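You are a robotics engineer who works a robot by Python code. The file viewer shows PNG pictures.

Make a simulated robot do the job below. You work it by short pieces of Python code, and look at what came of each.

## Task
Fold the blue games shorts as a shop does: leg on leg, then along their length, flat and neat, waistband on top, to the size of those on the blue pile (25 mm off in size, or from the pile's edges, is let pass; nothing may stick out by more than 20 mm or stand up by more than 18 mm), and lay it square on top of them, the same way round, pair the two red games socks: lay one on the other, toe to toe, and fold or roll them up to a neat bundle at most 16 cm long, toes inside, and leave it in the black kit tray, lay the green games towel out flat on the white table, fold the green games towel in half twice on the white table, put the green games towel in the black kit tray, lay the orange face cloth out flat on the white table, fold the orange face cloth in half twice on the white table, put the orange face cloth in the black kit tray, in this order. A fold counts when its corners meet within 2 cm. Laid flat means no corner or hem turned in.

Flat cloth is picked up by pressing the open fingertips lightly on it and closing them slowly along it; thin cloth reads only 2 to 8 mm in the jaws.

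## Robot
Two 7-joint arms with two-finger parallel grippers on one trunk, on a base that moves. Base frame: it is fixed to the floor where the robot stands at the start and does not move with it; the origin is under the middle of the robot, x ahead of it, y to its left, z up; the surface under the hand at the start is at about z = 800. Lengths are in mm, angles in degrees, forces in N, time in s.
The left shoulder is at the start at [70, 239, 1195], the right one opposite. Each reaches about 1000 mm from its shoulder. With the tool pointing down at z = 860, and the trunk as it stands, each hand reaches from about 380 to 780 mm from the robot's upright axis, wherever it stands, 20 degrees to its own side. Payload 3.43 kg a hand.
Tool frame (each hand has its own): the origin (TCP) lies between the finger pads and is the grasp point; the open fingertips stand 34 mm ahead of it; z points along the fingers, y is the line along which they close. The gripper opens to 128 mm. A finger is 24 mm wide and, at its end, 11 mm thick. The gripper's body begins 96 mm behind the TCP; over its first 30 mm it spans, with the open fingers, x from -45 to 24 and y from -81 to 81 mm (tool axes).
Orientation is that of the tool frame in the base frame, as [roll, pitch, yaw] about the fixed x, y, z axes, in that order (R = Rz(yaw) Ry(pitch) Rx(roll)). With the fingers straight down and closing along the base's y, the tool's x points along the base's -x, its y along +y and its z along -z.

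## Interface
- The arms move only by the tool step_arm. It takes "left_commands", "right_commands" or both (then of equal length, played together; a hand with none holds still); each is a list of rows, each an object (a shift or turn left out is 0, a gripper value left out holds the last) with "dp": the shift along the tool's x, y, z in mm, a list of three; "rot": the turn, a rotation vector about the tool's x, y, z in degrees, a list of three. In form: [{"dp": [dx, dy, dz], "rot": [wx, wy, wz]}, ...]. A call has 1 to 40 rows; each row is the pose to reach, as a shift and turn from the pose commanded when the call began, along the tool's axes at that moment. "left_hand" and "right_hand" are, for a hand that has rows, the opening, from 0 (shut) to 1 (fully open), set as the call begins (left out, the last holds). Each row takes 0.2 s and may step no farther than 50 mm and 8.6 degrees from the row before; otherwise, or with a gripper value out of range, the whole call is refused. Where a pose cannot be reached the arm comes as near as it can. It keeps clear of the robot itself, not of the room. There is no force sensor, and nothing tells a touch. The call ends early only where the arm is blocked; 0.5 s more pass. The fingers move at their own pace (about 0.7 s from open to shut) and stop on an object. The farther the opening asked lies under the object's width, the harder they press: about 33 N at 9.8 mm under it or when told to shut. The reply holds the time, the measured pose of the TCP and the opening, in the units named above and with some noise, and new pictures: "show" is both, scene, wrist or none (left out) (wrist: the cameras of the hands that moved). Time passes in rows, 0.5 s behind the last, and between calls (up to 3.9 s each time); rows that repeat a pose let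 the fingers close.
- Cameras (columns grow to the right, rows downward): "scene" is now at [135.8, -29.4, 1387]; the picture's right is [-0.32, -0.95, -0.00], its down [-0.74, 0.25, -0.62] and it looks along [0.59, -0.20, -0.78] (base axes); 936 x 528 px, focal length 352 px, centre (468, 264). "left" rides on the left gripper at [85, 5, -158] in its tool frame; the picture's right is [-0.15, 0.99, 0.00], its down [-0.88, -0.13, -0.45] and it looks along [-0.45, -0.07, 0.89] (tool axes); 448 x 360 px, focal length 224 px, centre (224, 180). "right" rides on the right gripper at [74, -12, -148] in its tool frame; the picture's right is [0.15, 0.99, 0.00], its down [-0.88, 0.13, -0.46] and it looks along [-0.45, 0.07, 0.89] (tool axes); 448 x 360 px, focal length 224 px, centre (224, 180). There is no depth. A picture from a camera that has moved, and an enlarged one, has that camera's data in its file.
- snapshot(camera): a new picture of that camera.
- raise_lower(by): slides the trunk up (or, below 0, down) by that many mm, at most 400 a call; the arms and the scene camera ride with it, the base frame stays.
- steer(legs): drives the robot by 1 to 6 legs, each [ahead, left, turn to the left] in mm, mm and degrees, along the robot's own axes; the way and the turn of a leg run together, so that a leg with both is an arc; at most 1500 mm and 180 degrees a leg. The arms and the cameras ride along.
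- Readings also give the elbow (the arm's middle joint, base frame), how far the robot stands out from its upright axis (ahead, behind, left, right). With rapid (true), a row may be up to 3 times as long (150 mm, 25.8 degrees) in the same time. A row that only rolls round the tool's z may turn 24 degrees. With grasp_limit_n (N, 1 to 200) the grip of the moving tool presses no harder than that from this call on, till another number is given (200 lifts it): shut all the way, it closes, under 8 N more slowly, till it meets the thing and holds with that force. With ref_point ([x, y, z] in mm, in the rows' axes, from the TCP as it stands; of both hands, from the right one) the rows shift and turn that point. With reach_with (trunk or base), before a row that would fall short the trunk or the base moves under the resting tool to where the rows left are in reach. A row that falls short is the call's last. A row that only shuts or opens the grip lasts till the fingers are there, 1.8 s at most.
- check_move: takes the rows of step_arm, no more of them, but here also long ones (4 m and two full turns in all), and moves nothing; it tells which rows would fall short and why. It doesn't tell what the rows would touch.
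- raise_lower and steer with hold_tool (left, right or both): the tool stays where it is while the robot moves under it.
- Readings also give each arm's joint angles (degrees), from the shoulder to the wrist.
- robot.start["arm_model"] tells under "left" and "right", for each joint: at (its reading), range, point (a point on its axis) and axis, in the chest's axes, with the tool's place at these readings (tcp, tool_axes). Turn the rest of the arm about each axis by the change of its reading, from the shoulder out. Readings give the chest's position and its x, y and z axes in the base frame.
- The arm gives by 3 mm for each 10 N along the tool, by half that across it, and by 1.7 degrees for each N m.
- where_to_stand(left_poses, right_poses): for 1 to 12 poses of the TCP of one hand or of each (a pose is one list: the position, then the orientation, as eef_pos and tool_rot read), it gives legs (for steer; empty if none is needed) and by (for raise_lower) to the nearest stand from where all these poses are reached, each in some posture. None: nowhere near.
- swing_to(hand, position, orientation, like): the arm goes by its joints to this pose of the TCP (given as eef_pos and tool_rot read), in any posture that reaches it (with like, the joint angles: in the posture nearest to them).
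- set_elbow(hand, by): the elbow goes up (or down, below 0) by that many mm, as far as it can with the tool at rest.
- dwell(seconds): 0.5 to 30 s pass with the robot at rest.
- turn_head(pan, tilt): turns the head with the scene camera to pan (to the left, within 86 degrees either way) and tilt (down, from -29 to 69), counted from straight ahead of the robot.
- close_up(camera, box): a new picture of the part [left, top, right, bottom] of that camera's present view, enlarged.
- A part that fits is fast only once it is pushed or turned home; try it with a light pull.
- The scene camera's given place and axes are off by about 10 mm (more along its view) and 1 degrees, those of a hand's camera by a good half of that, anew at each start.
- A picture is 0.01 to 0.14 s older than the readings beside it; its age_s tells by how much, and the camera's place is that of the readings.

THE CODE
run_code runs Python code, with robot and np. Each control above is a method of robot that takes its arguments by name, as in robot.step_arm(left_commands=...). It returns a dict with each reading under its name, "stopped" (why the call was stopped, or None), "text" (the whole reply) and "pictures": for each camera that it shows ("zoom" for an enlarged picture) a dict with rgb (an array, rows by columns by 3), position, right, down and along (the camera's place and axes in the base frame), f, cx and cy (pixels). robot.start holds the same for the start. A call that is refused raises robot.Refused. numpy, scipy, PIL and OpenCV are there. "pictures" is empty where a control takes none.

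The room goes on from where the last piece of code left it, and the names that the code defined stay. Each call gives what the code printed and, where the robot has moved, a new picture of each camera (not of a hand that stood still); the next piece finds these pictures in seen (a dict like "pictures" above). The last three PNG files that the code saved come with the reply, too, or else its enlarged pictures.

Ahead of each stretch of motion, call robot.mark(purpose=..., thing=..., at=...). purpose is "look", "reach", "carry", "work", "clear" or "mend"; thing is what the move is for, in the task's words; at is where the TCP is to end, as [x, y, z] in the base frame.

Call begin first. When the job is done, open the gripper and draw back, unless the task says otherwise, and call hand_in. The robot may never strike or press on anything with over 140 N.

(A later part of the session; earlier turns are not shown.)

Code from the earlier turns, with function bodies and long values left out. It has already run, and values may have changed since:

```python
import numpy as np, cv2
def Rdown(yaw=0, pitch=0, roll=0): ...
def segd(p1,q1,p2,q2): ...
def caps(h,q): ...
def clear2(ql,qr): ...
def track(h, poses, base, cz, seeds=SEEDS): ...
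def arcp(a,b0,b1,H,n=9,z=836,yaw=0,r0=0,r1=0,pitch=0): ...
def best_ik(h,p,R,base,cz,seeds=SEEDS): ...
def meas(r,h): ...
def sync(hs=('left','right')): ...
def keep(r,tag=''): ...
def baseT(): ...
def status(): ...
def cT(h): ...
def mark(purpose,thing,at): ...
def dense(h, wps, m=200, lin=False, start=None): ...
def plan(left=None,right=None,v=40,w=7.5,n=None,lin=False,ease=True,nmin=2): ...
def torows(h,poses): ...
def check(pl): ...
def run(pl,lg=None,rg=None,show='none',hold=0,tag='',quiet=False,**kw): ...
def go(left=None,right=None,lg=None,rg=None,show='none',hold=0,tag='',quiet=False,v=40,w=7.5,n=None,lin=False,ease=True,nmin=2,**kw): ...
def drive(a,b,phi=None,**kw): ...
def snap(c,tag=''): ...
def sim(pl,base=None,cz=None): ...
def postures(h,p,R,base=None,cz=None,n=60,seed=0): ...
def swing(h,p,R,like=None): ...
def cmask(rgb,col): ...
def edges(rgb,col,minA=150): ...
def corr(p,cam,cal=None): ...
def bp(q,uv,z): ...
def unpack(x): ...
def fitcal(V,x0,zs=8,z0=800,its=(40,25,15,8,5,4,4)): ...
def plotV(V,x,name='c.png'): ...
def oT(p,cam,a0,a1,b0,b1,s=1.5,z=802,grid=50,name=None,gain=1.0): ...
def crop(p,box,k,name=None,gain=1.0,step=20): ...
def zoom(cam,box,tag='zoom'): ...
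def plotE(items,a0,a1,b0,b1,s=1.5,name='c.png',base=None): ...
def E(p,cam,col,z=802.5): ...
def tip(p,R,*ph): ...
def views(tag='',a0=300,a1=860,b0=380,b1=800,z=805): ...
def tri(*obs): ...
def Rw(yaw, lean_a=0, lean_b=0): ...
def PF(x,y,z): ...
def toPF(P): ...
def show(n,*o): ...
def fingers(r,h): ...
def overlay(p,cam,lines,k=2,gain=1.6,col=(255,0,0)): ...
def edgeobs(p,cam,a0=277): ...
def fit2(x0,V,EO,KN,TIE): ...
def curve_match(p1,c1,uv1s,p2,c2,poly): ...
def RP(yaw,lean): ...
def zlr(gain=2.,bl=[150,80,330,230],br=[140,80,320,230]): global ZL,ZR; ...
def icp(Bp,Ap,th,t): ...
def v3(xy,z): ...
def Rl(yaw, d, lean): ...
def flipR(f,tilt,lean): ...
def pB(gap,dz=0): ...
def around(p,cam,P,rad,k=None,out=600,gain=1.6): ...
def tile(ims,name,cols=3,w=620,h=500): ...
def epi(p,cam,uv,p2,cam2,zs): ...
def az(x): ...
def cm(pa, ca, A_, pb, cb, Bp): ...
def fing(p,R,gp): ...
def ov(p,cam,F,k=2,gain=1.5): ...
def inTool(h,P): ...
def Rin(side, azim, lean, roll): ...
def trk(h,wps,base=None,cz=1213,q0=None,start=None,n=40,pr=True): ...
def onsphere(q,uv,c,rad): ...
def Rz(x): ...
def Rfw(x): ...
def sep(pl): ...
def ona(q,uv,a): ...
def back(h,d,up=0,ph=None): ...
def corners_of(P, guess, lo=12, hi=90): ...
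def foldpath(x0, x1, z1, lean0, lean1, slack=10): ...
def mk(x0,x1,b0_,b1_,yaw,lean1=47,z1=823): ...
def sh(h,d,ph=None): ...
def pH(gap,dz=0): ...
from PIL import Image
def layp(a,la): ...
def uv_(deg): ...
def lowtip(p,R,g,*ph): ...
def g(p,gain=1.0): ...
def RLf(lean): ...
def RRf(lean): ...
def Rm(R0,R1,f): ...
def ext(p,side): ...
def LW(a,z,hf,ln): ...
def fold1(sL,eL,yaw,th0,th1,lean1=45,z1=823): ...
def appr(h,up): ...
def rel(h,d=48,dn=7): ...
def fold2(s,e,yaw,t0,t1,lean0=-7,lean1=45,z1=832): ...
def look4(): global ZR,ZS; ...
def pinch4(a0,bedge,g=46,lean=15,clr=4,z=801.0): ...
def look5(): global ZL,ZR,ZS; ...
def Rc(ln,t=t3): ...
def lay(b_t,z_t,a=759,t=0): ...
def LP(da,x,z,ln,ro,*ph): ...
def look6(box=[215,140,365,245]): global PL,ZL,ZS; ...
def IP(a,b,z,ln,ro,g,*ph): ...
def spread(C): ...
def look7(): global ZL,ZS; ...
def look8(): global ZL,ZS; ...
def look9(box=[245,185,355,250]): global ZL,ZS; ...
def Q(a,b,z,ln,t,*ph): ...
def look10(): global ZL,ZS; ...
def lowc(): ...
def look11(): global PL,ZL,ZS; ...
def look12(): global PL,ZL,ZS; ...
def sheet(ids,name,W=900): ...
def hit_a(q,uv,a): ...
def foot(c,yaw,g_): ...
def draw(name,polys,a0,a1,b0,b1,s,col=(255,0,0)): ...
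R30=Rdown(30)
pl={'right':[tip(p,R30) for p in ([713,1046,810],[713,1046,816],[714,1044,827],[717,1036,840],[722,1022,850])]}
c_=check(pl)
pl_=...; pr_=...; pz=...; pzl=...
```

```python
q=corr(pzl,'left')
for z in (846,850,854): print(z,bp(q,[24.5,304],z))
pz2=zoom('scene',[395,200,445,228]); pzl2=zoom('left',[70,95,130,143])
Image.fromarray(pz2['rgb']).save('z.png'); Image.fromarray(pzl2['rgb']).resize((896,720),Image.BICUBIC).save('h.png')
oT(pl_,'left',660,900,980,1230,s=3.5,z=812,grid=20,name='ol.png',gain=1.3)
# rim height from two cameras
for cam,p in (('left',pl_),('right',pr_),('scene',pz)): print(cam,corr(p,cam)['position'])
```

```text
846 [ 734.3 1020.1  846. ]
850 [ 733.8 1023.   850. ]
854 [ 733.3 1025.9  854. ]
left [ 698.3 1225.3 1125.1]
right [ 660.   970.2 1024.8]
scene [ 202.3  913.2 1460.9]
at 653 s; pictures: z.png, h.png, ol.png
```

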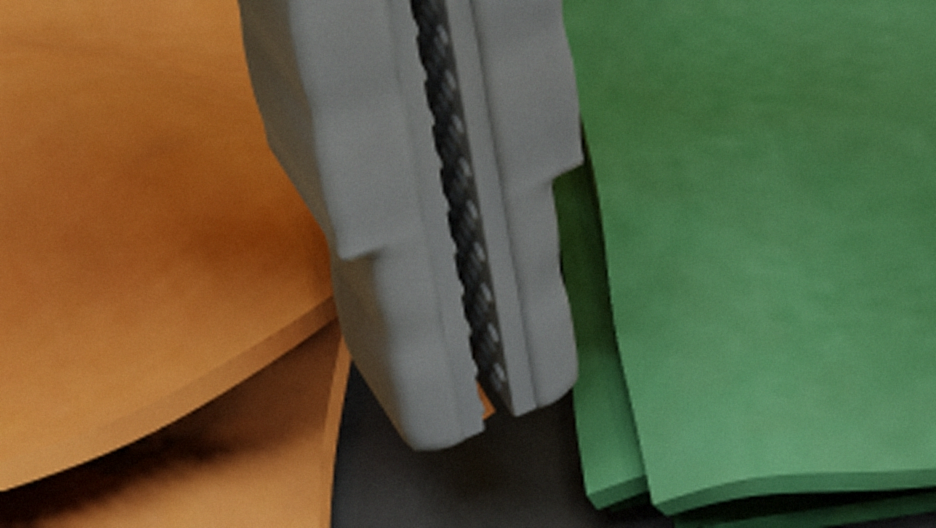

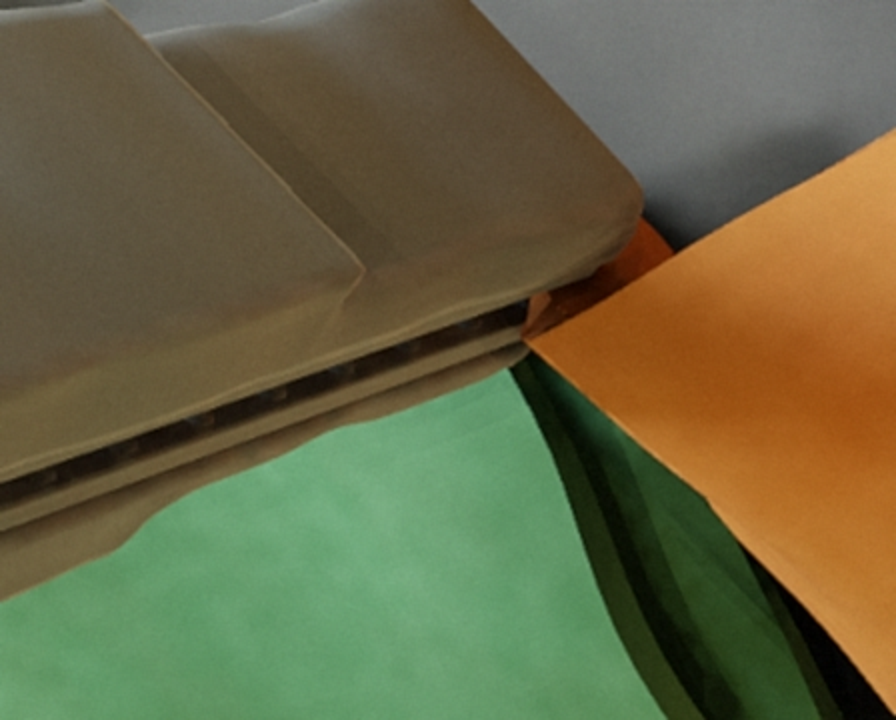

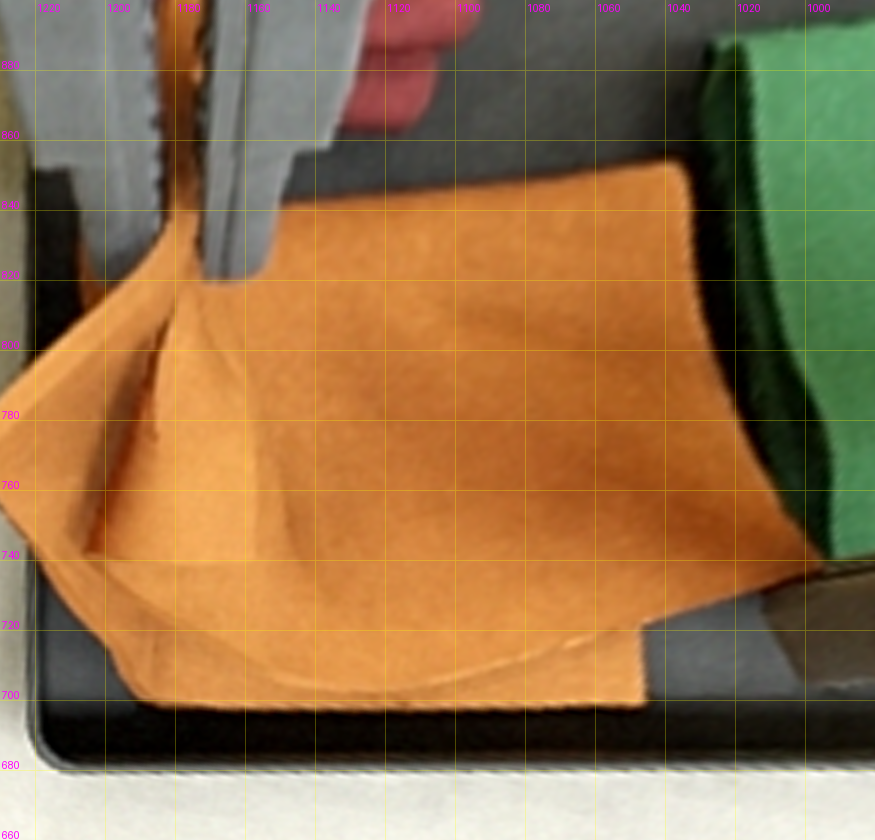

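```python
R22=Rdown(22)
mark('mend','orange face cloth',tip([698,1057,856],R22)[0])
pl=plan(right=[tip([710,1038,856],Rdown(26)),tip([698,1057,856],R22)],n=7)
c_=check(pl); sim(pl)
if 'every row' in c_['text']:
    run(pl,hold=1)
    pr_=snap('right'); pl_=snap('left'); pz=zoom('scene',[310,150,490,252]); pzl=zoom('left',[90,40,260,176]); pzr=zoom('right',[130,130,380,331])
    Image.fromarray(pz['rgb']).save('z.png')
    Image.fromarray(np.hstack([pzr['rgb'],pzl['rgb']])).resize((1792,720),Image.BICUBIC).save('h.png')
    oT(pl_,'left',660,900,980,1230,s=3.5,z=812,grid=20,name='ol.png',gain=1.3)
```

```text
every row is in reach
right ik err 0.1 q end [ 73.  -9. -87.  54.  73. -84.  41.]
clear [ 45.2 278. ]
left T [ 783.2 1202.2  971.1] err [ 0.2 -0.5 -0.6] rot err 0.4 gap 5.9 q [ 79.  38. -82.  72.  88. -84.  32.] elbow [ 477.  1389.9 1224. ]
right T [ 697.4 1056.6  889.5] err [-0.6 -0.4 -0.5] rot err 0.3 gap 3.0 q [ 73.  -8. -87.  58.  72. -86.  44.] elbow [ 526.6  762.5 1166. ]
t 655.2 base [ 55.3 909.1   0. ] chest z 1288.5 stopped None
at 656 s; pictures: scene, right, z.png, h.png, ol.png
```

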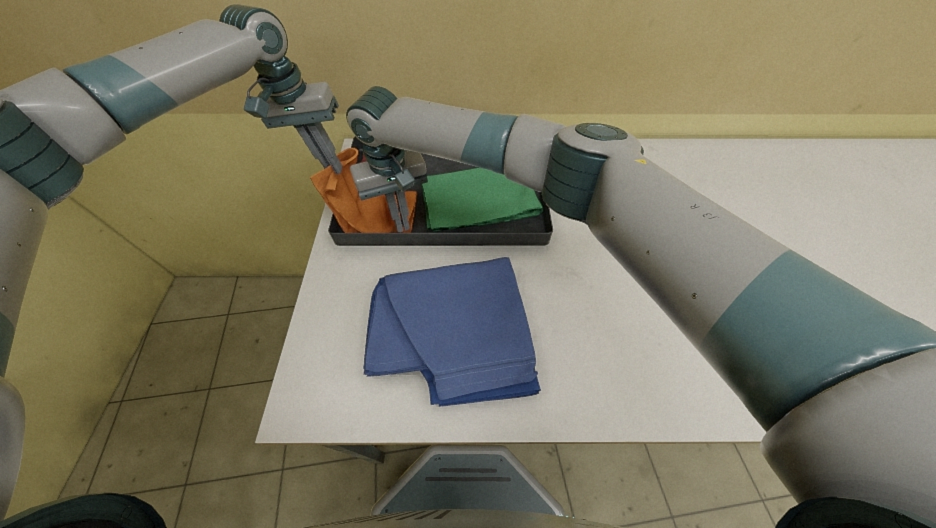

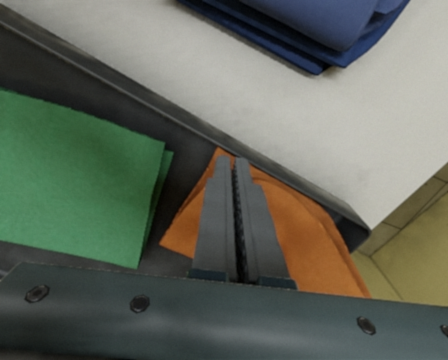

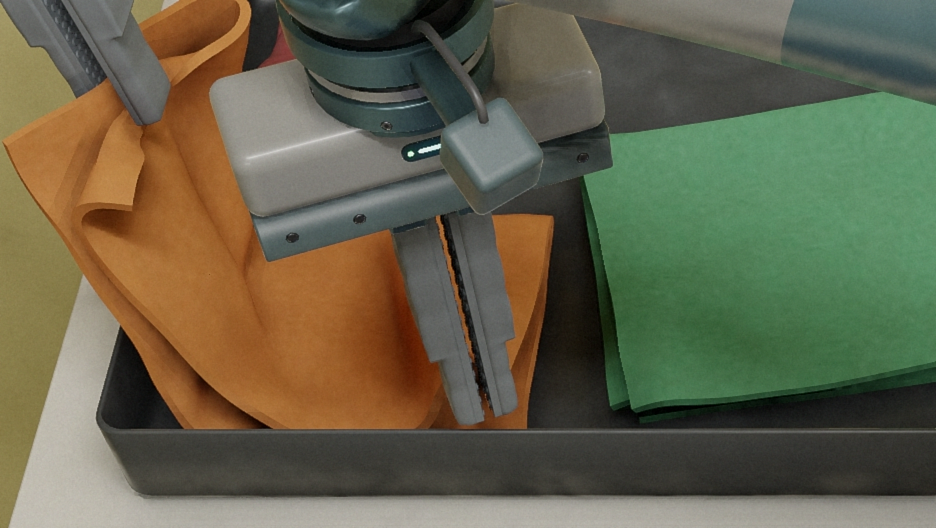

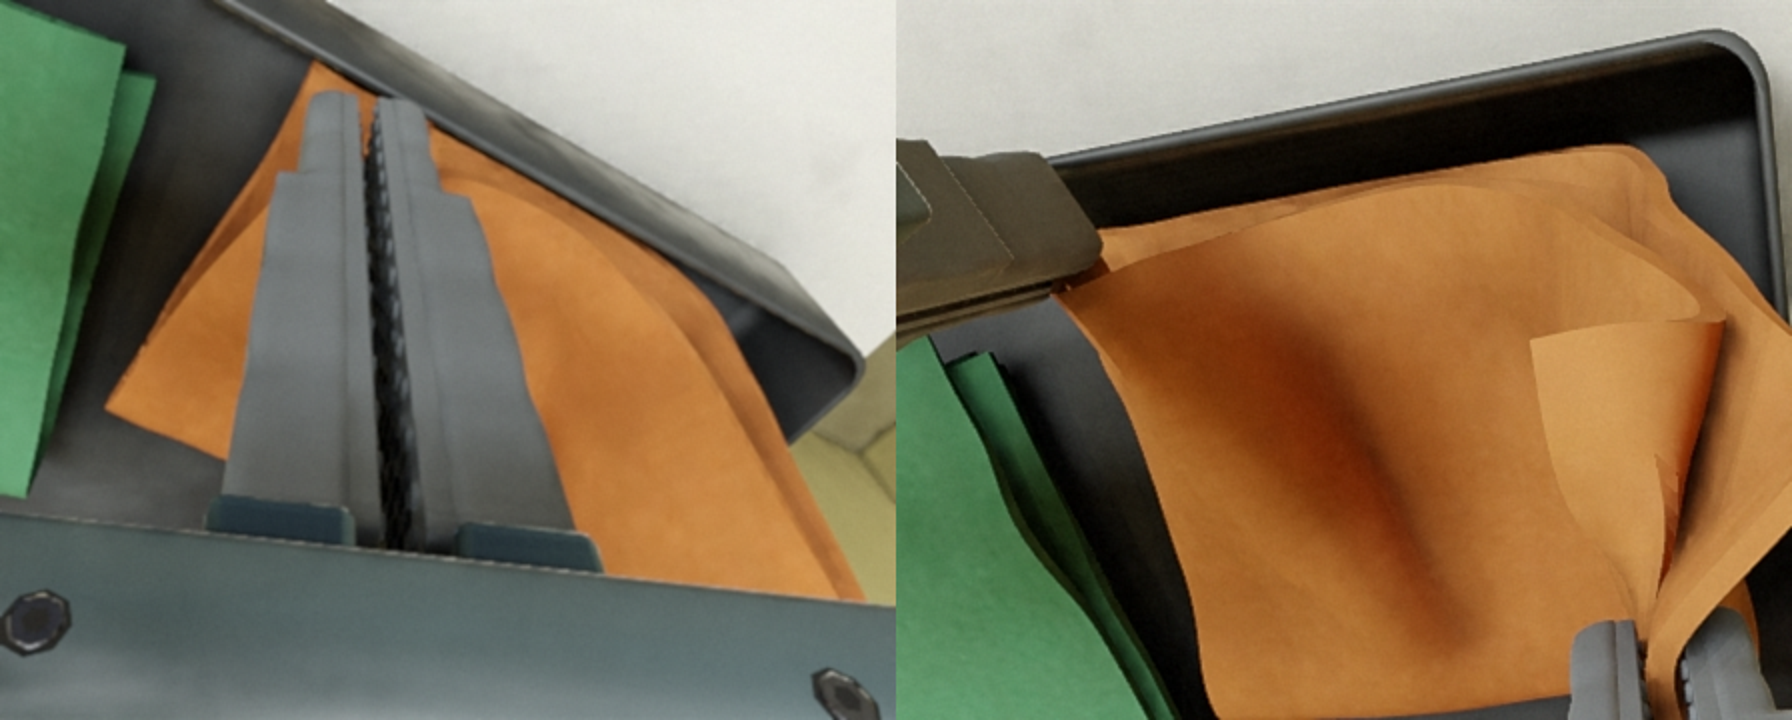

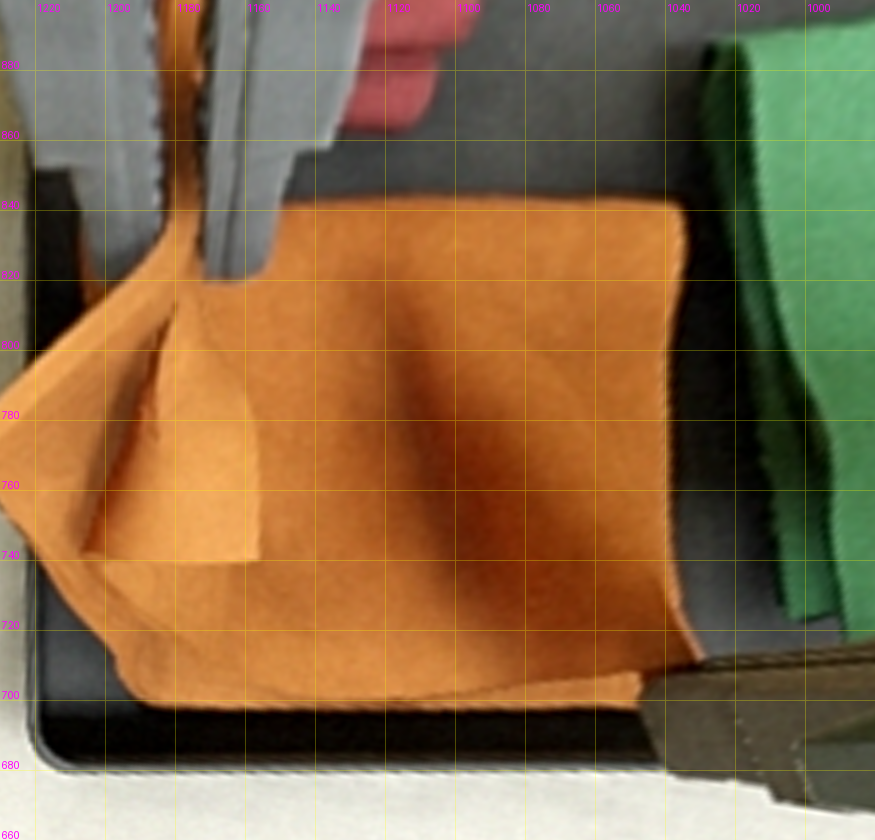

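```python
mark('clear','orange face cloth',tip([705,1005,885],R22)[0])
pl={'right':[tip(p,R22) for p in ([698,1057,856],[698,1057,858],[698,1054,866],[700,1042,877],[703,1022,883],[705,1005,885])]}
c_=check(pl)
if 'every row' in c_['text']:
    run(pl,rg=24)
    pr_=snap('right'); pl_=snap('left'); pz=zoom('scene',[310,150,490,252]); pzl=zoom('left',[100,40,260,168]); pzr=zoom('right',[210,130,400,283])
    Image.fromarray(pz['rgb']).save('z.png')
    Image.fromarray(np.hstack([pzr['rgb'],pzl['rgb']])).resize((1792,720),Image.BICUBIC).save('h.png')
    oT(pl_,'left',660,900,980,1230,s=3.5,z=812,grid=20,name='ol.png',gain=1.3)
```

```text
every row is in reach
left T [ 783.1 1202.6  971. ] err [ 0.1 -0.1 -0.7] rot err 0.4 gap 5.9 q [ 79.  39. -82.  72.  88. -84.  32.] elbow [ 476.6 1390.9 1224. ]
right T [ 704.6 1004.9  918.7] err [-0.4 -0.1 -0.3] rot err 0.3 gap 24.0 q [ 75.  -0. -86.  67.  75. -88.  45.] elbow [ 539.8  705.9 1181. ]
t 657.7 base [ 55.3 909.1   0.1] chest z 1288.3 stopped None
at 658 s; pictures: scene, right, z.png, h.png, ol.png
```

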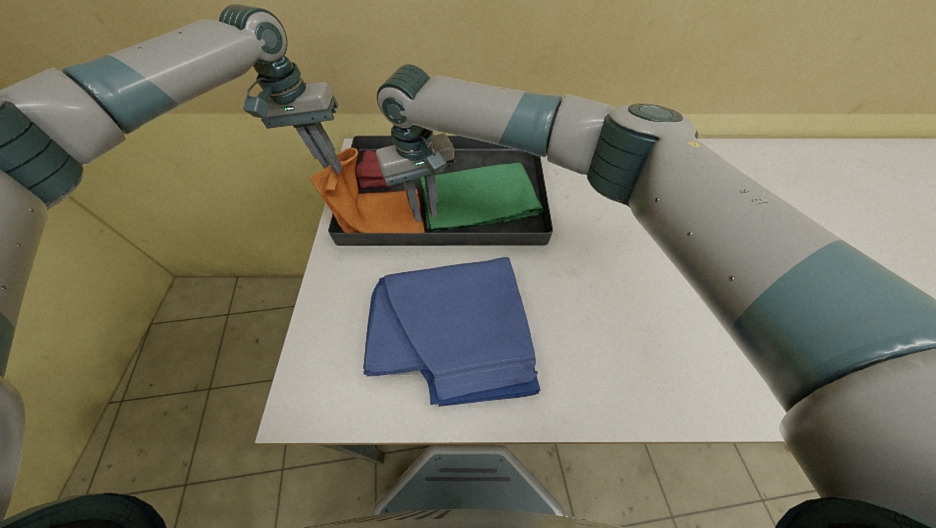

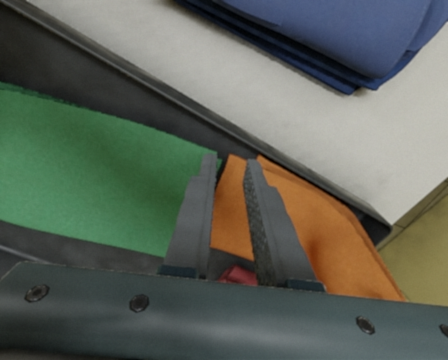

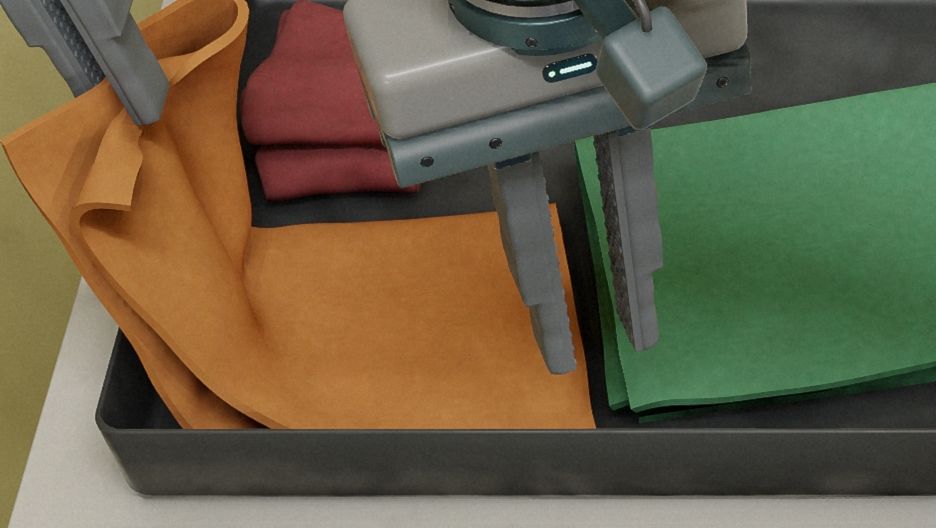

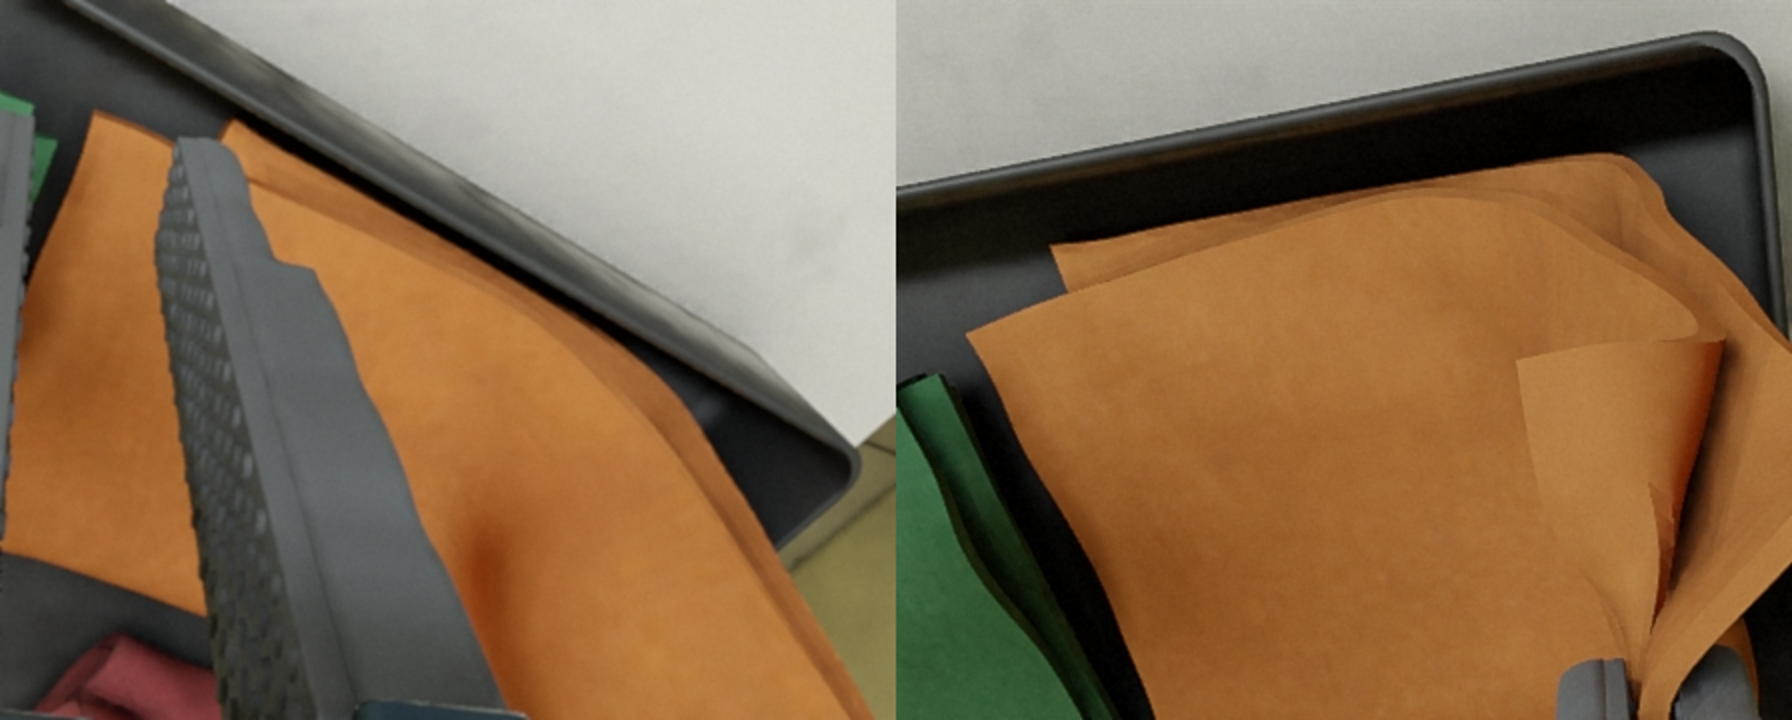

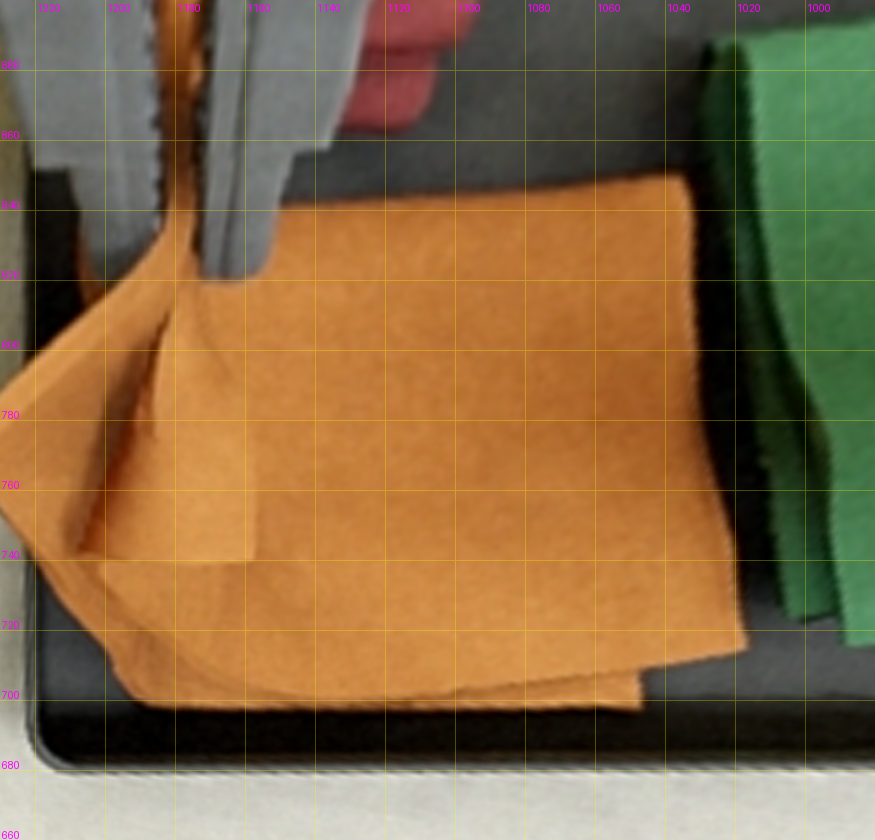

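```python
R90=Rdown(90); G=34; ca=696.5-G/2
mark('mend','orange face cloth',tip([ca,1051,822],R90)[0])
pl=plan(right=[tip([690,1030,880],Rdown(65)),tip([ca,1050,866],R90),tip([ca,1051,824],R90)],v=30,w=9)
print(len(pl['right']))
pl=plan(right=[tip([690,1030,880],Rdown(65)),tip([ca,1050,866],R90),tip([ca,1051,824],R90)],v=30)
c_=check(pl); sim(pl)
for p,R in pl['right']: print(np.round(p+34*R[:,2]),round(np.degrees(np.arctan2(R[1,1],R[0,1]))-90))
# rim, from the left and scene cameras
pzl=zoom('left',[100,40,200,120]); oT(pzl,'left',665,725,1020,1120,s=8,z=850,grid=10,name='ol.png',gain=1.6)
pz=zoom('scene',[370,215,440,255]); oT(pz,'scene',640,725,1000,1120,s=7,z=850,grid=10,name='os.png',gain=1.6)
```

```text
11
every row is in reach
right ik err 0.4 q end [ 72.  -7. -93.  58.  76. -80. -23.]
clear [ 61.5 284. ]
[ 704. 1006.  885.] 24
[ 703. 1008.  885.] 29
[ 701. 1012.  884.] 36
[ 698. 1016.  884.] 43
[ 696. 1020.  883.] 50
[ 693. 1024.  882.] 56
[ 691. 1029.  880.] 63
[ 688. 1034.  879.] 70
[ 684. 1041.  876.] 77
[ 681. 1047.  872.] 84
[ 680. 1050.  865.] 90
[ 680. 1051.  836.] 90
[ 680. 1051.  824.] 90
at 658 s; pictures: scene, ol.png, os.png
```

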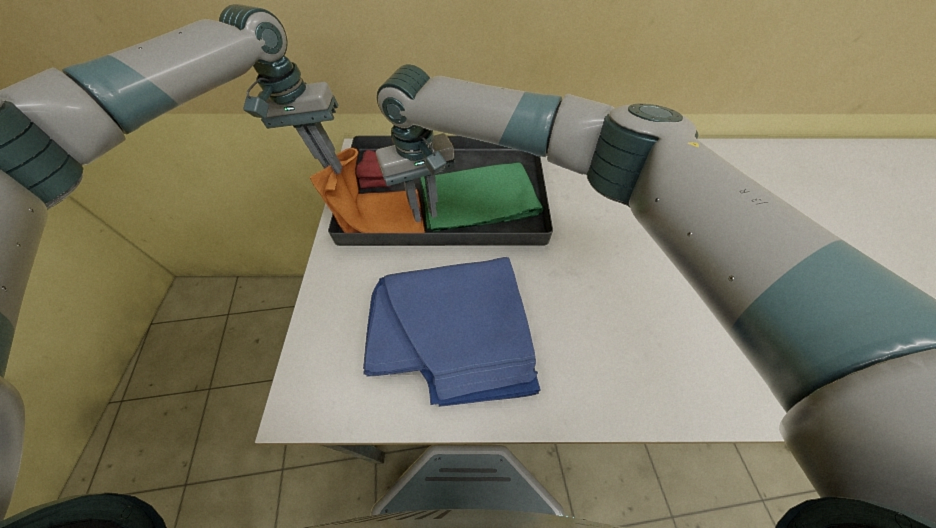

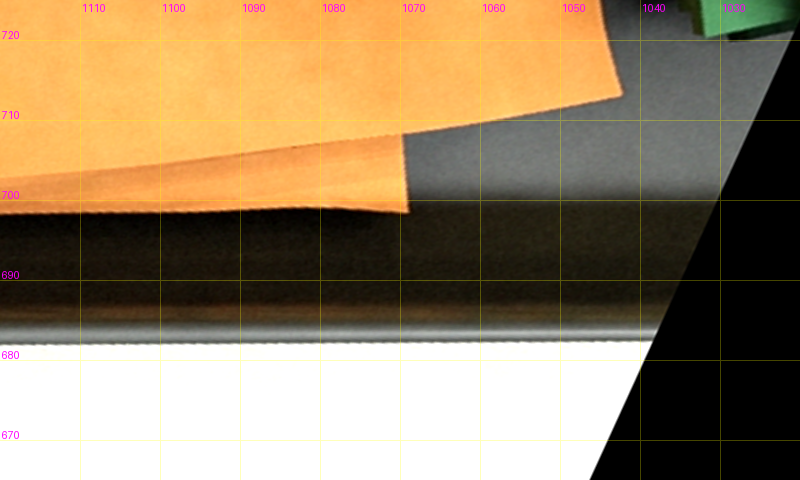

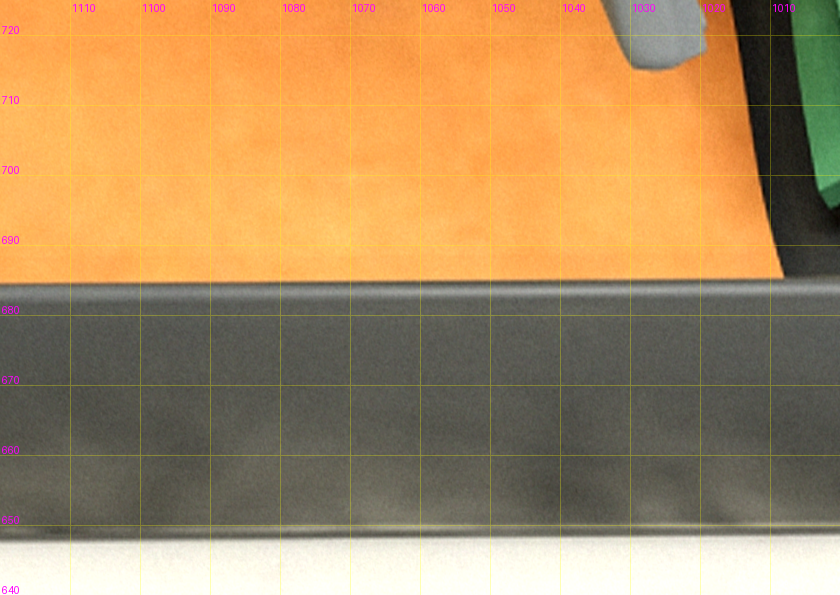

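```python
pl=plan(right=[tip([690,1030,880],Rdown(65)),tip([ca,1050,866],R90),tip([ca,1051,822],R90)],v=22,w=8.2)
run(pl,rg=G)
pr_=snap('right'); pzr=zoom('right',[140,110,290,231]); pzl=zoom('left',[100,40,220,136])
Image.fromarray(np.hstack([pzr['rgb'],pzl['rgb']])).resize((1792,720),Image.BICUBIC).save('h.png')
F=foot((ca,1051),90,G)
oT(pzl,'left',650,750,1000,1120,s=7,z=810,grid=10,name='o1.png',gain=1.3); draw('o1.png',F,650,750,1000,1120,7)
oT(pzr,'right',650,750,1000,1120,s=7,z=810,grid=10,name='o2.png',gain=1.5); draw('o2.png',F,650,750,1000,1120,7)
```

```text
left T [ 783.  1202.2  971.1] err [ 0.  -0.5 -0.6] rot err 0.4 gap 5.9 q [ 79.  38. -82.  72.  88. -83.  32.] elbow [ 477.  1389.9 1225. ]
right T [ 678.9 1050.8  855.6] err [-0.6 -0.2 -0.4] rot err 0.3 gap 34.0 q [ 72.  -7. -94.  61.  75. -80. -20.] elbow [ 527.   751.7 1160. ]
t 662.2 base [ 55.3 909.1   0. ] chest z 1289.1 stopped None
at 662 s; pictures: scene, right, h.png, o1.png, o2.png
```

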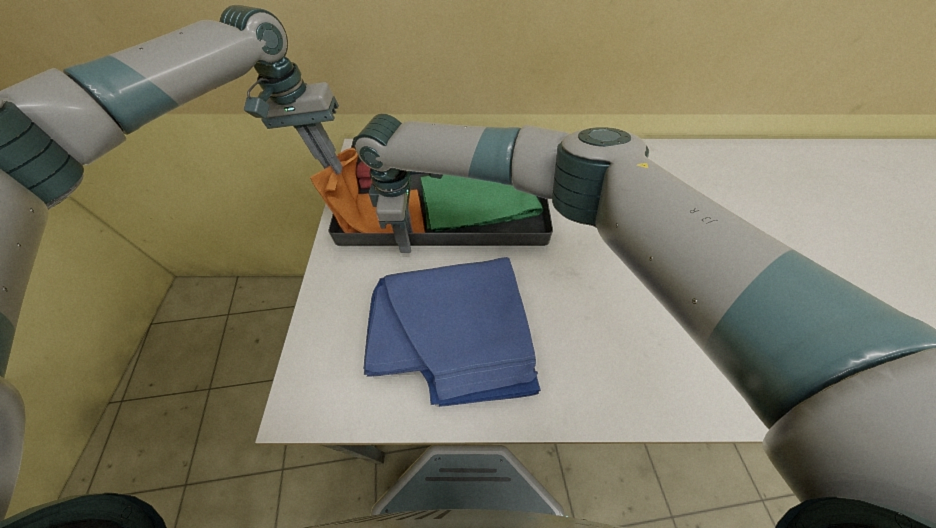

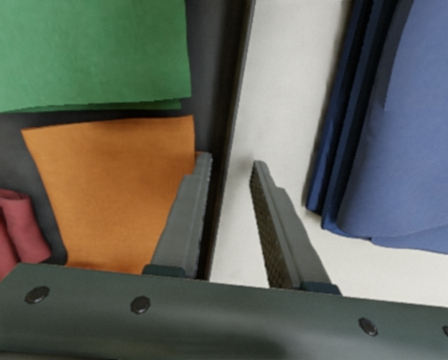

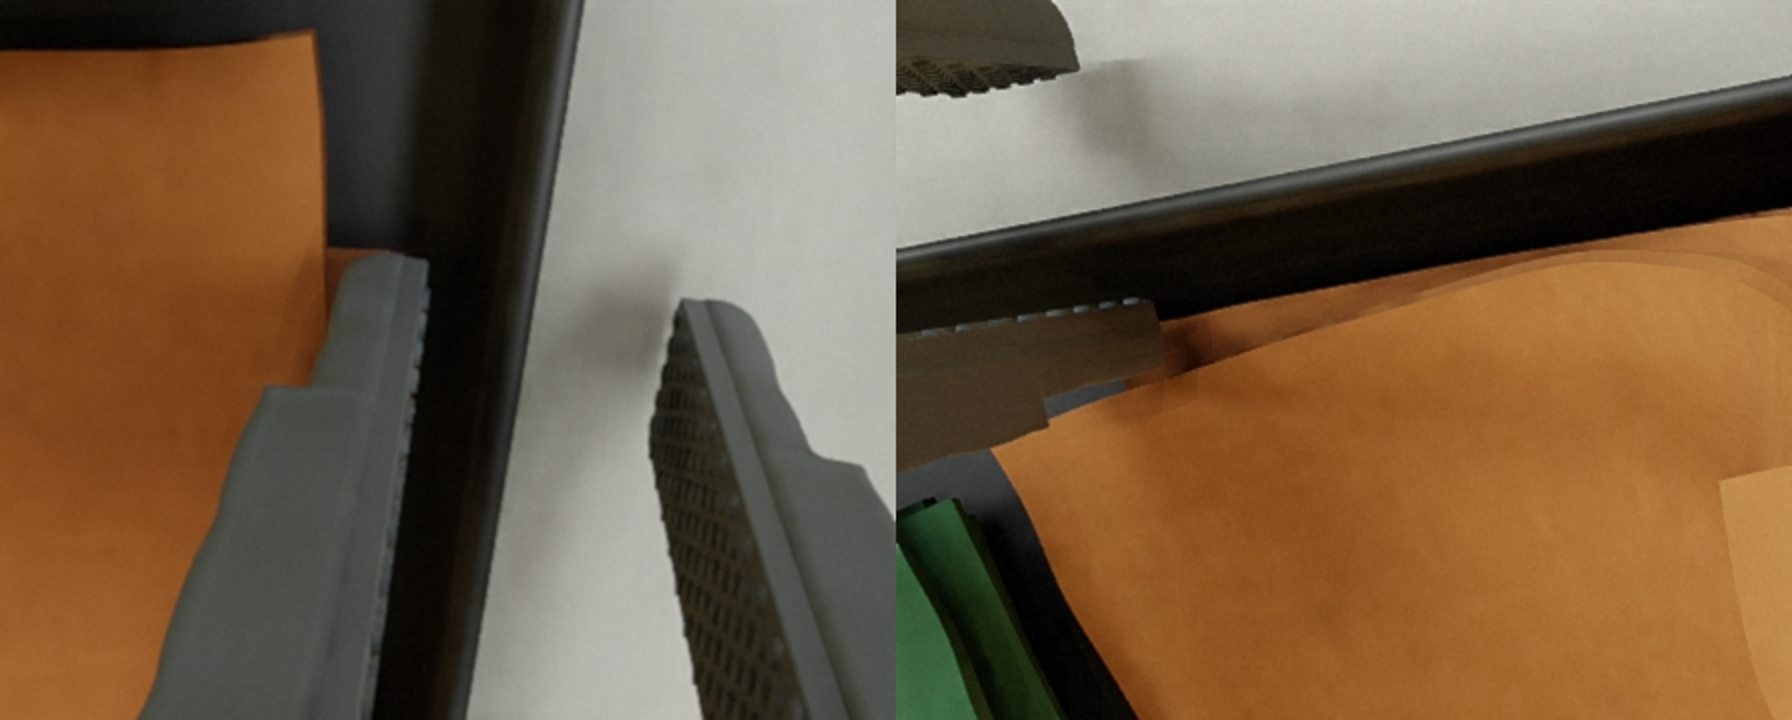

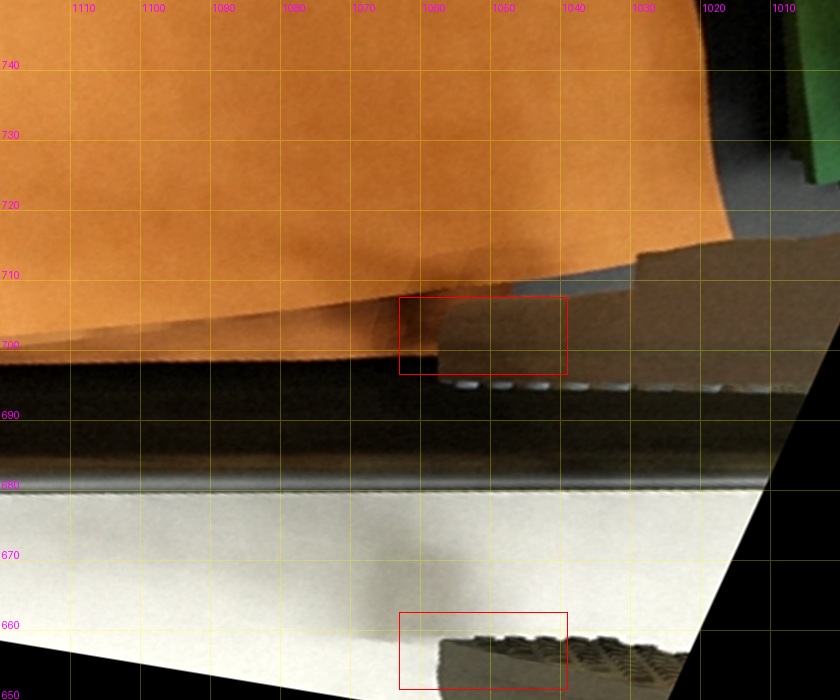

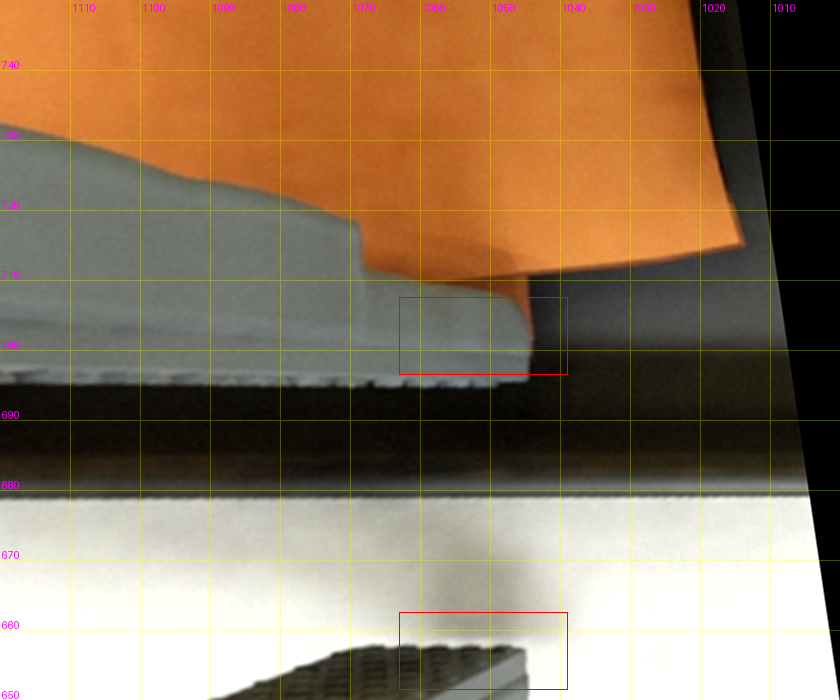

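```python
mark('mend','orange face cloth',Q(764,1224,994,-36,1)[0])
pr=[tip([ca+0.7,1051,z],R90) for z in (815,809,807.2)]
run({'right':pr},quiet=True)
pl=plan(left=[Q(774,1207,966,-20,0),Q(764,1224,994,-36,1)],n=9)
c_=check(pl); sim(pl)
if 'every row' in c_['text']:
    run(pl,hold=1)
    pr_=snap('right'); pl_=snap('left'); pz=zoom('scene',[300,140,480,242]); pzr=zoom('right',[20,110,260,303])
    Image.fromarray(pz['rgb']).save('z.png')
    Image.fromarray(np.hstack([pzr['rgb'],pl_['rgb']])).resize((1792,720),Image.BICUBIC).save('h.png')
    oT(pr_,'right',660,900,980,1230,s=3.5,z=810,grid=20,name='ol.png',gain=1.5)
```

```text
every row is in reach
left ik err 0.1 q end [ 73.  46. -69.  64. 110. -83.  14.]
clear [ 77.4 284.2]
left T [ 763.7 1243.5 1020.7] err [ 0.  -0.4 -0.8] rot err 0.4 gap 6.5 q [ 72.  48. -68.  68. 110. -82.  16.] elbow [ 425.3 1446.8 1205. ]
right T [ 679.4 1049.9  841.8] err [-0.8 -1.1  0.6] rot err 0.3 gap 34.0 q [ 71.  -7. -94.  60.  74. -79. -21.] elbow [ 523.9  753.6 1152. ]
t 665.2 base [ 55.3 909.1   0. ] chest z 1289.1 stopped None
at 665 s; pictures: scene, right, left, z.png, h.png, ol.png
```

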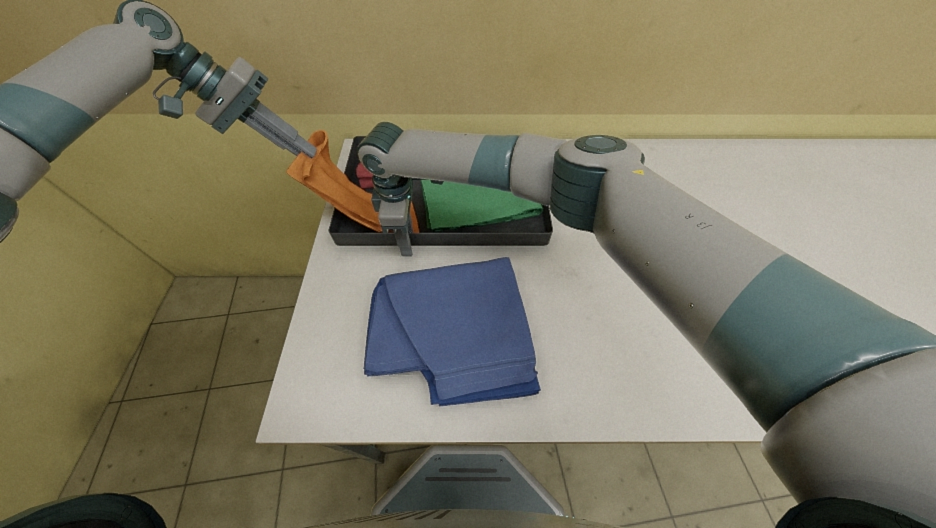

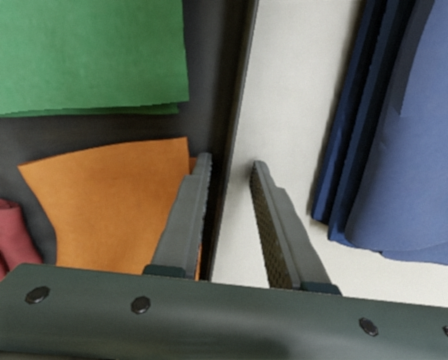

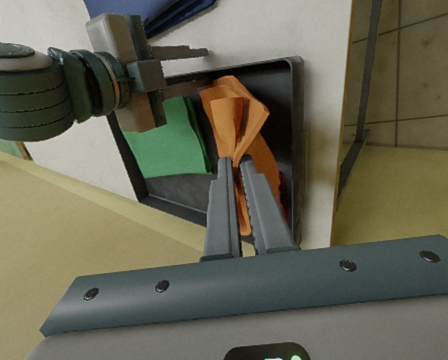

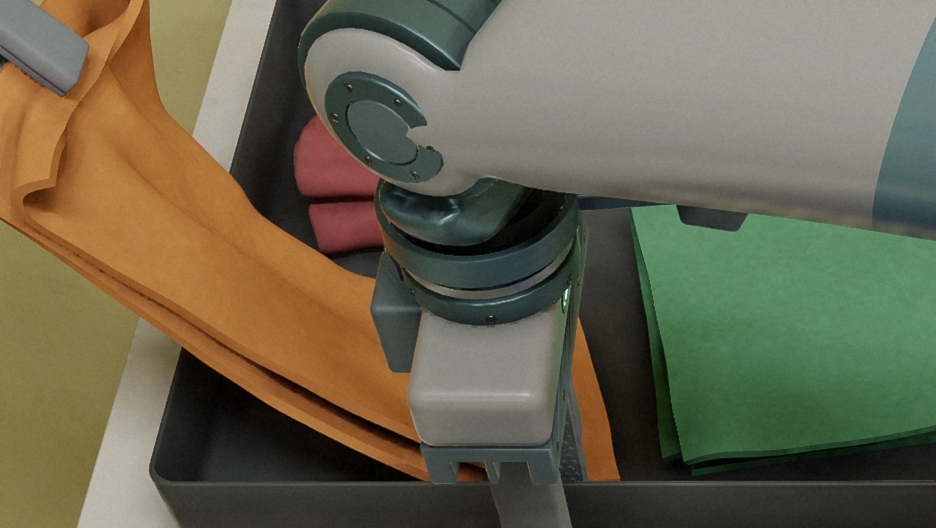

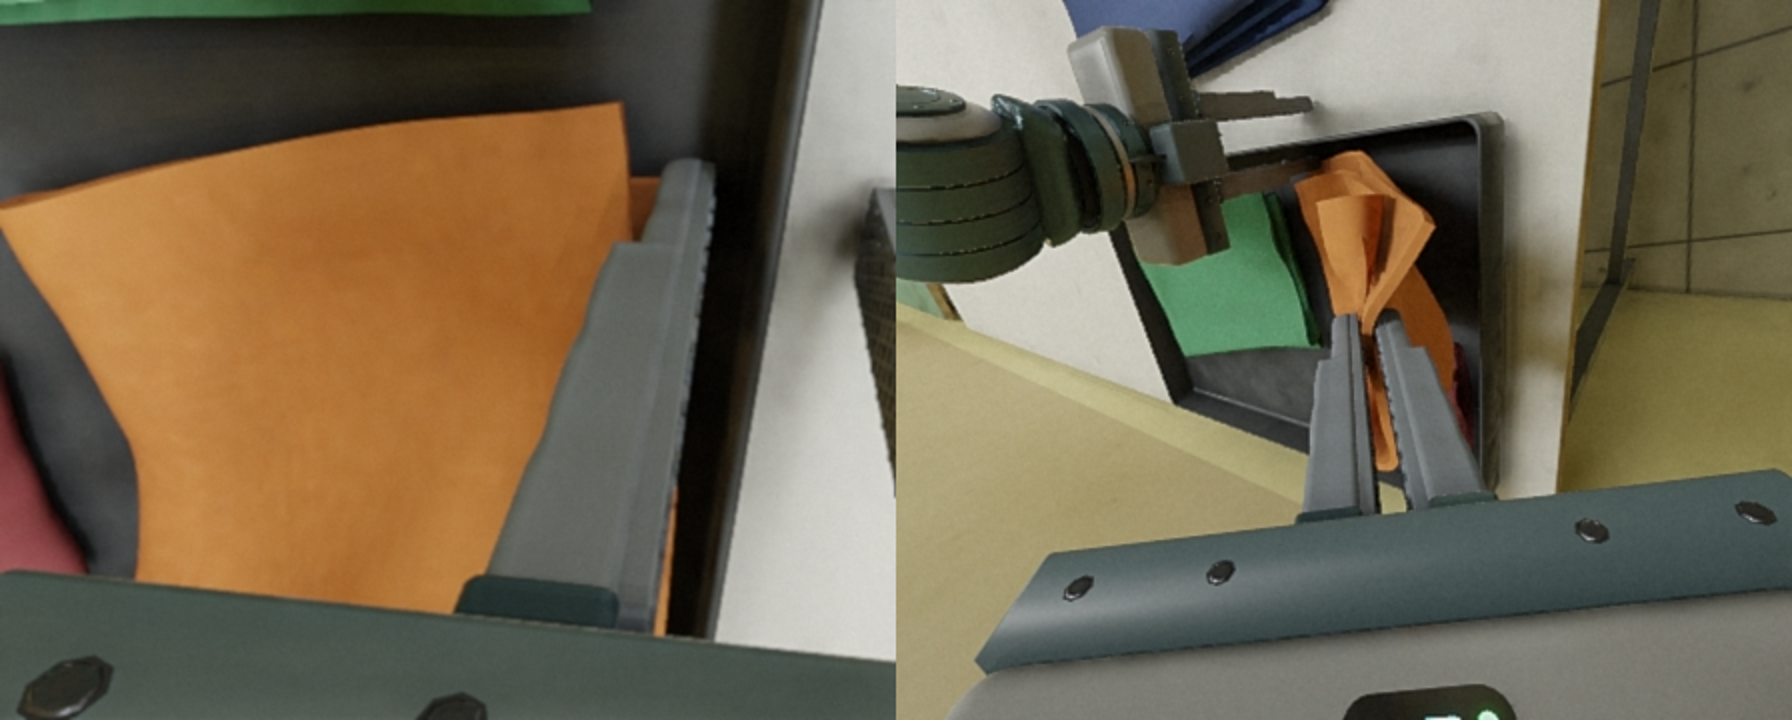

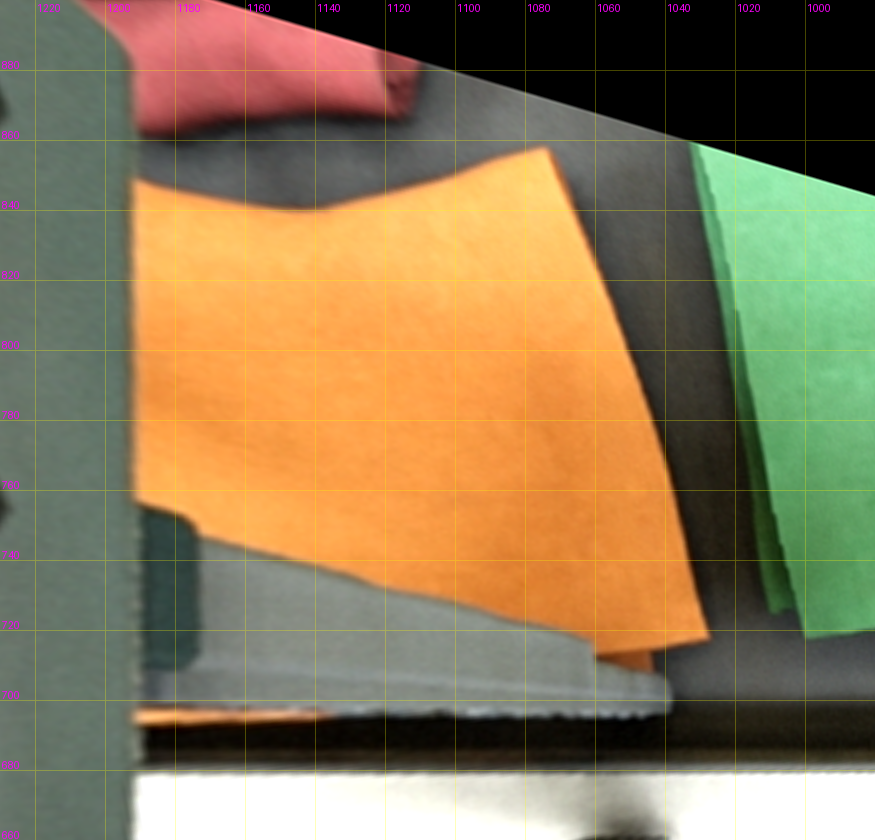

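```python
mark('mend','orange face cloth',Q(770,1205,1019,-34,-8)[0])
pl=plan(left=[Q(770,1205,1019,-34,-8)],n=5)
c_=check(pl); sim(pl)
if 'every row' in c_['text']:
    run(pl,hold=1)
    pr_=snap('right'); pl_=snap('left'); pz=zoom('scene',[290,115,510,239]); pzr=zoom('right',[20,110,260,303])
    Image.fromarray(pz['rgb']).save('z.png')
    Image.fromarray(np.hstack([pzr['rgb'],pl_['rgb']])).resize((1792,720),Image.BICUBIC).save('h.png')
    oT(pr_,'right',660,900,980,1230,s=3.5,z=810,grid=20,name='ol.png',gain=1.5)
```

```text
every row is in reach
left ik err 0.4 q end [ 77.  41. -69.  58. 109. -90.   8.]
clear [106.4 284.2]
left T [ 772.8 1223.5 1046.6] err [ 0.1 -0.3 -0.6] rot err 0.3 gap 6.5 q [ 76.  43. -68.  62. 109. -90.  10.] elbow [ 455.4 1418.6 1221. ]
right T [ 679.4 1050.1  841.8] err [-0.8 -0.9  0.6] rot err 0.4 gap 34.0 q [ 71.  -7. -94.  60.  74. -79. -21.] elbow [ 523.9  753.6 1152. ]
t 666.9 base [ 55.3 909.1   0. ] chest z 1289.1 stopped None
at 667 s; pictures: scene, left, z.png, h.png, ol.png
```

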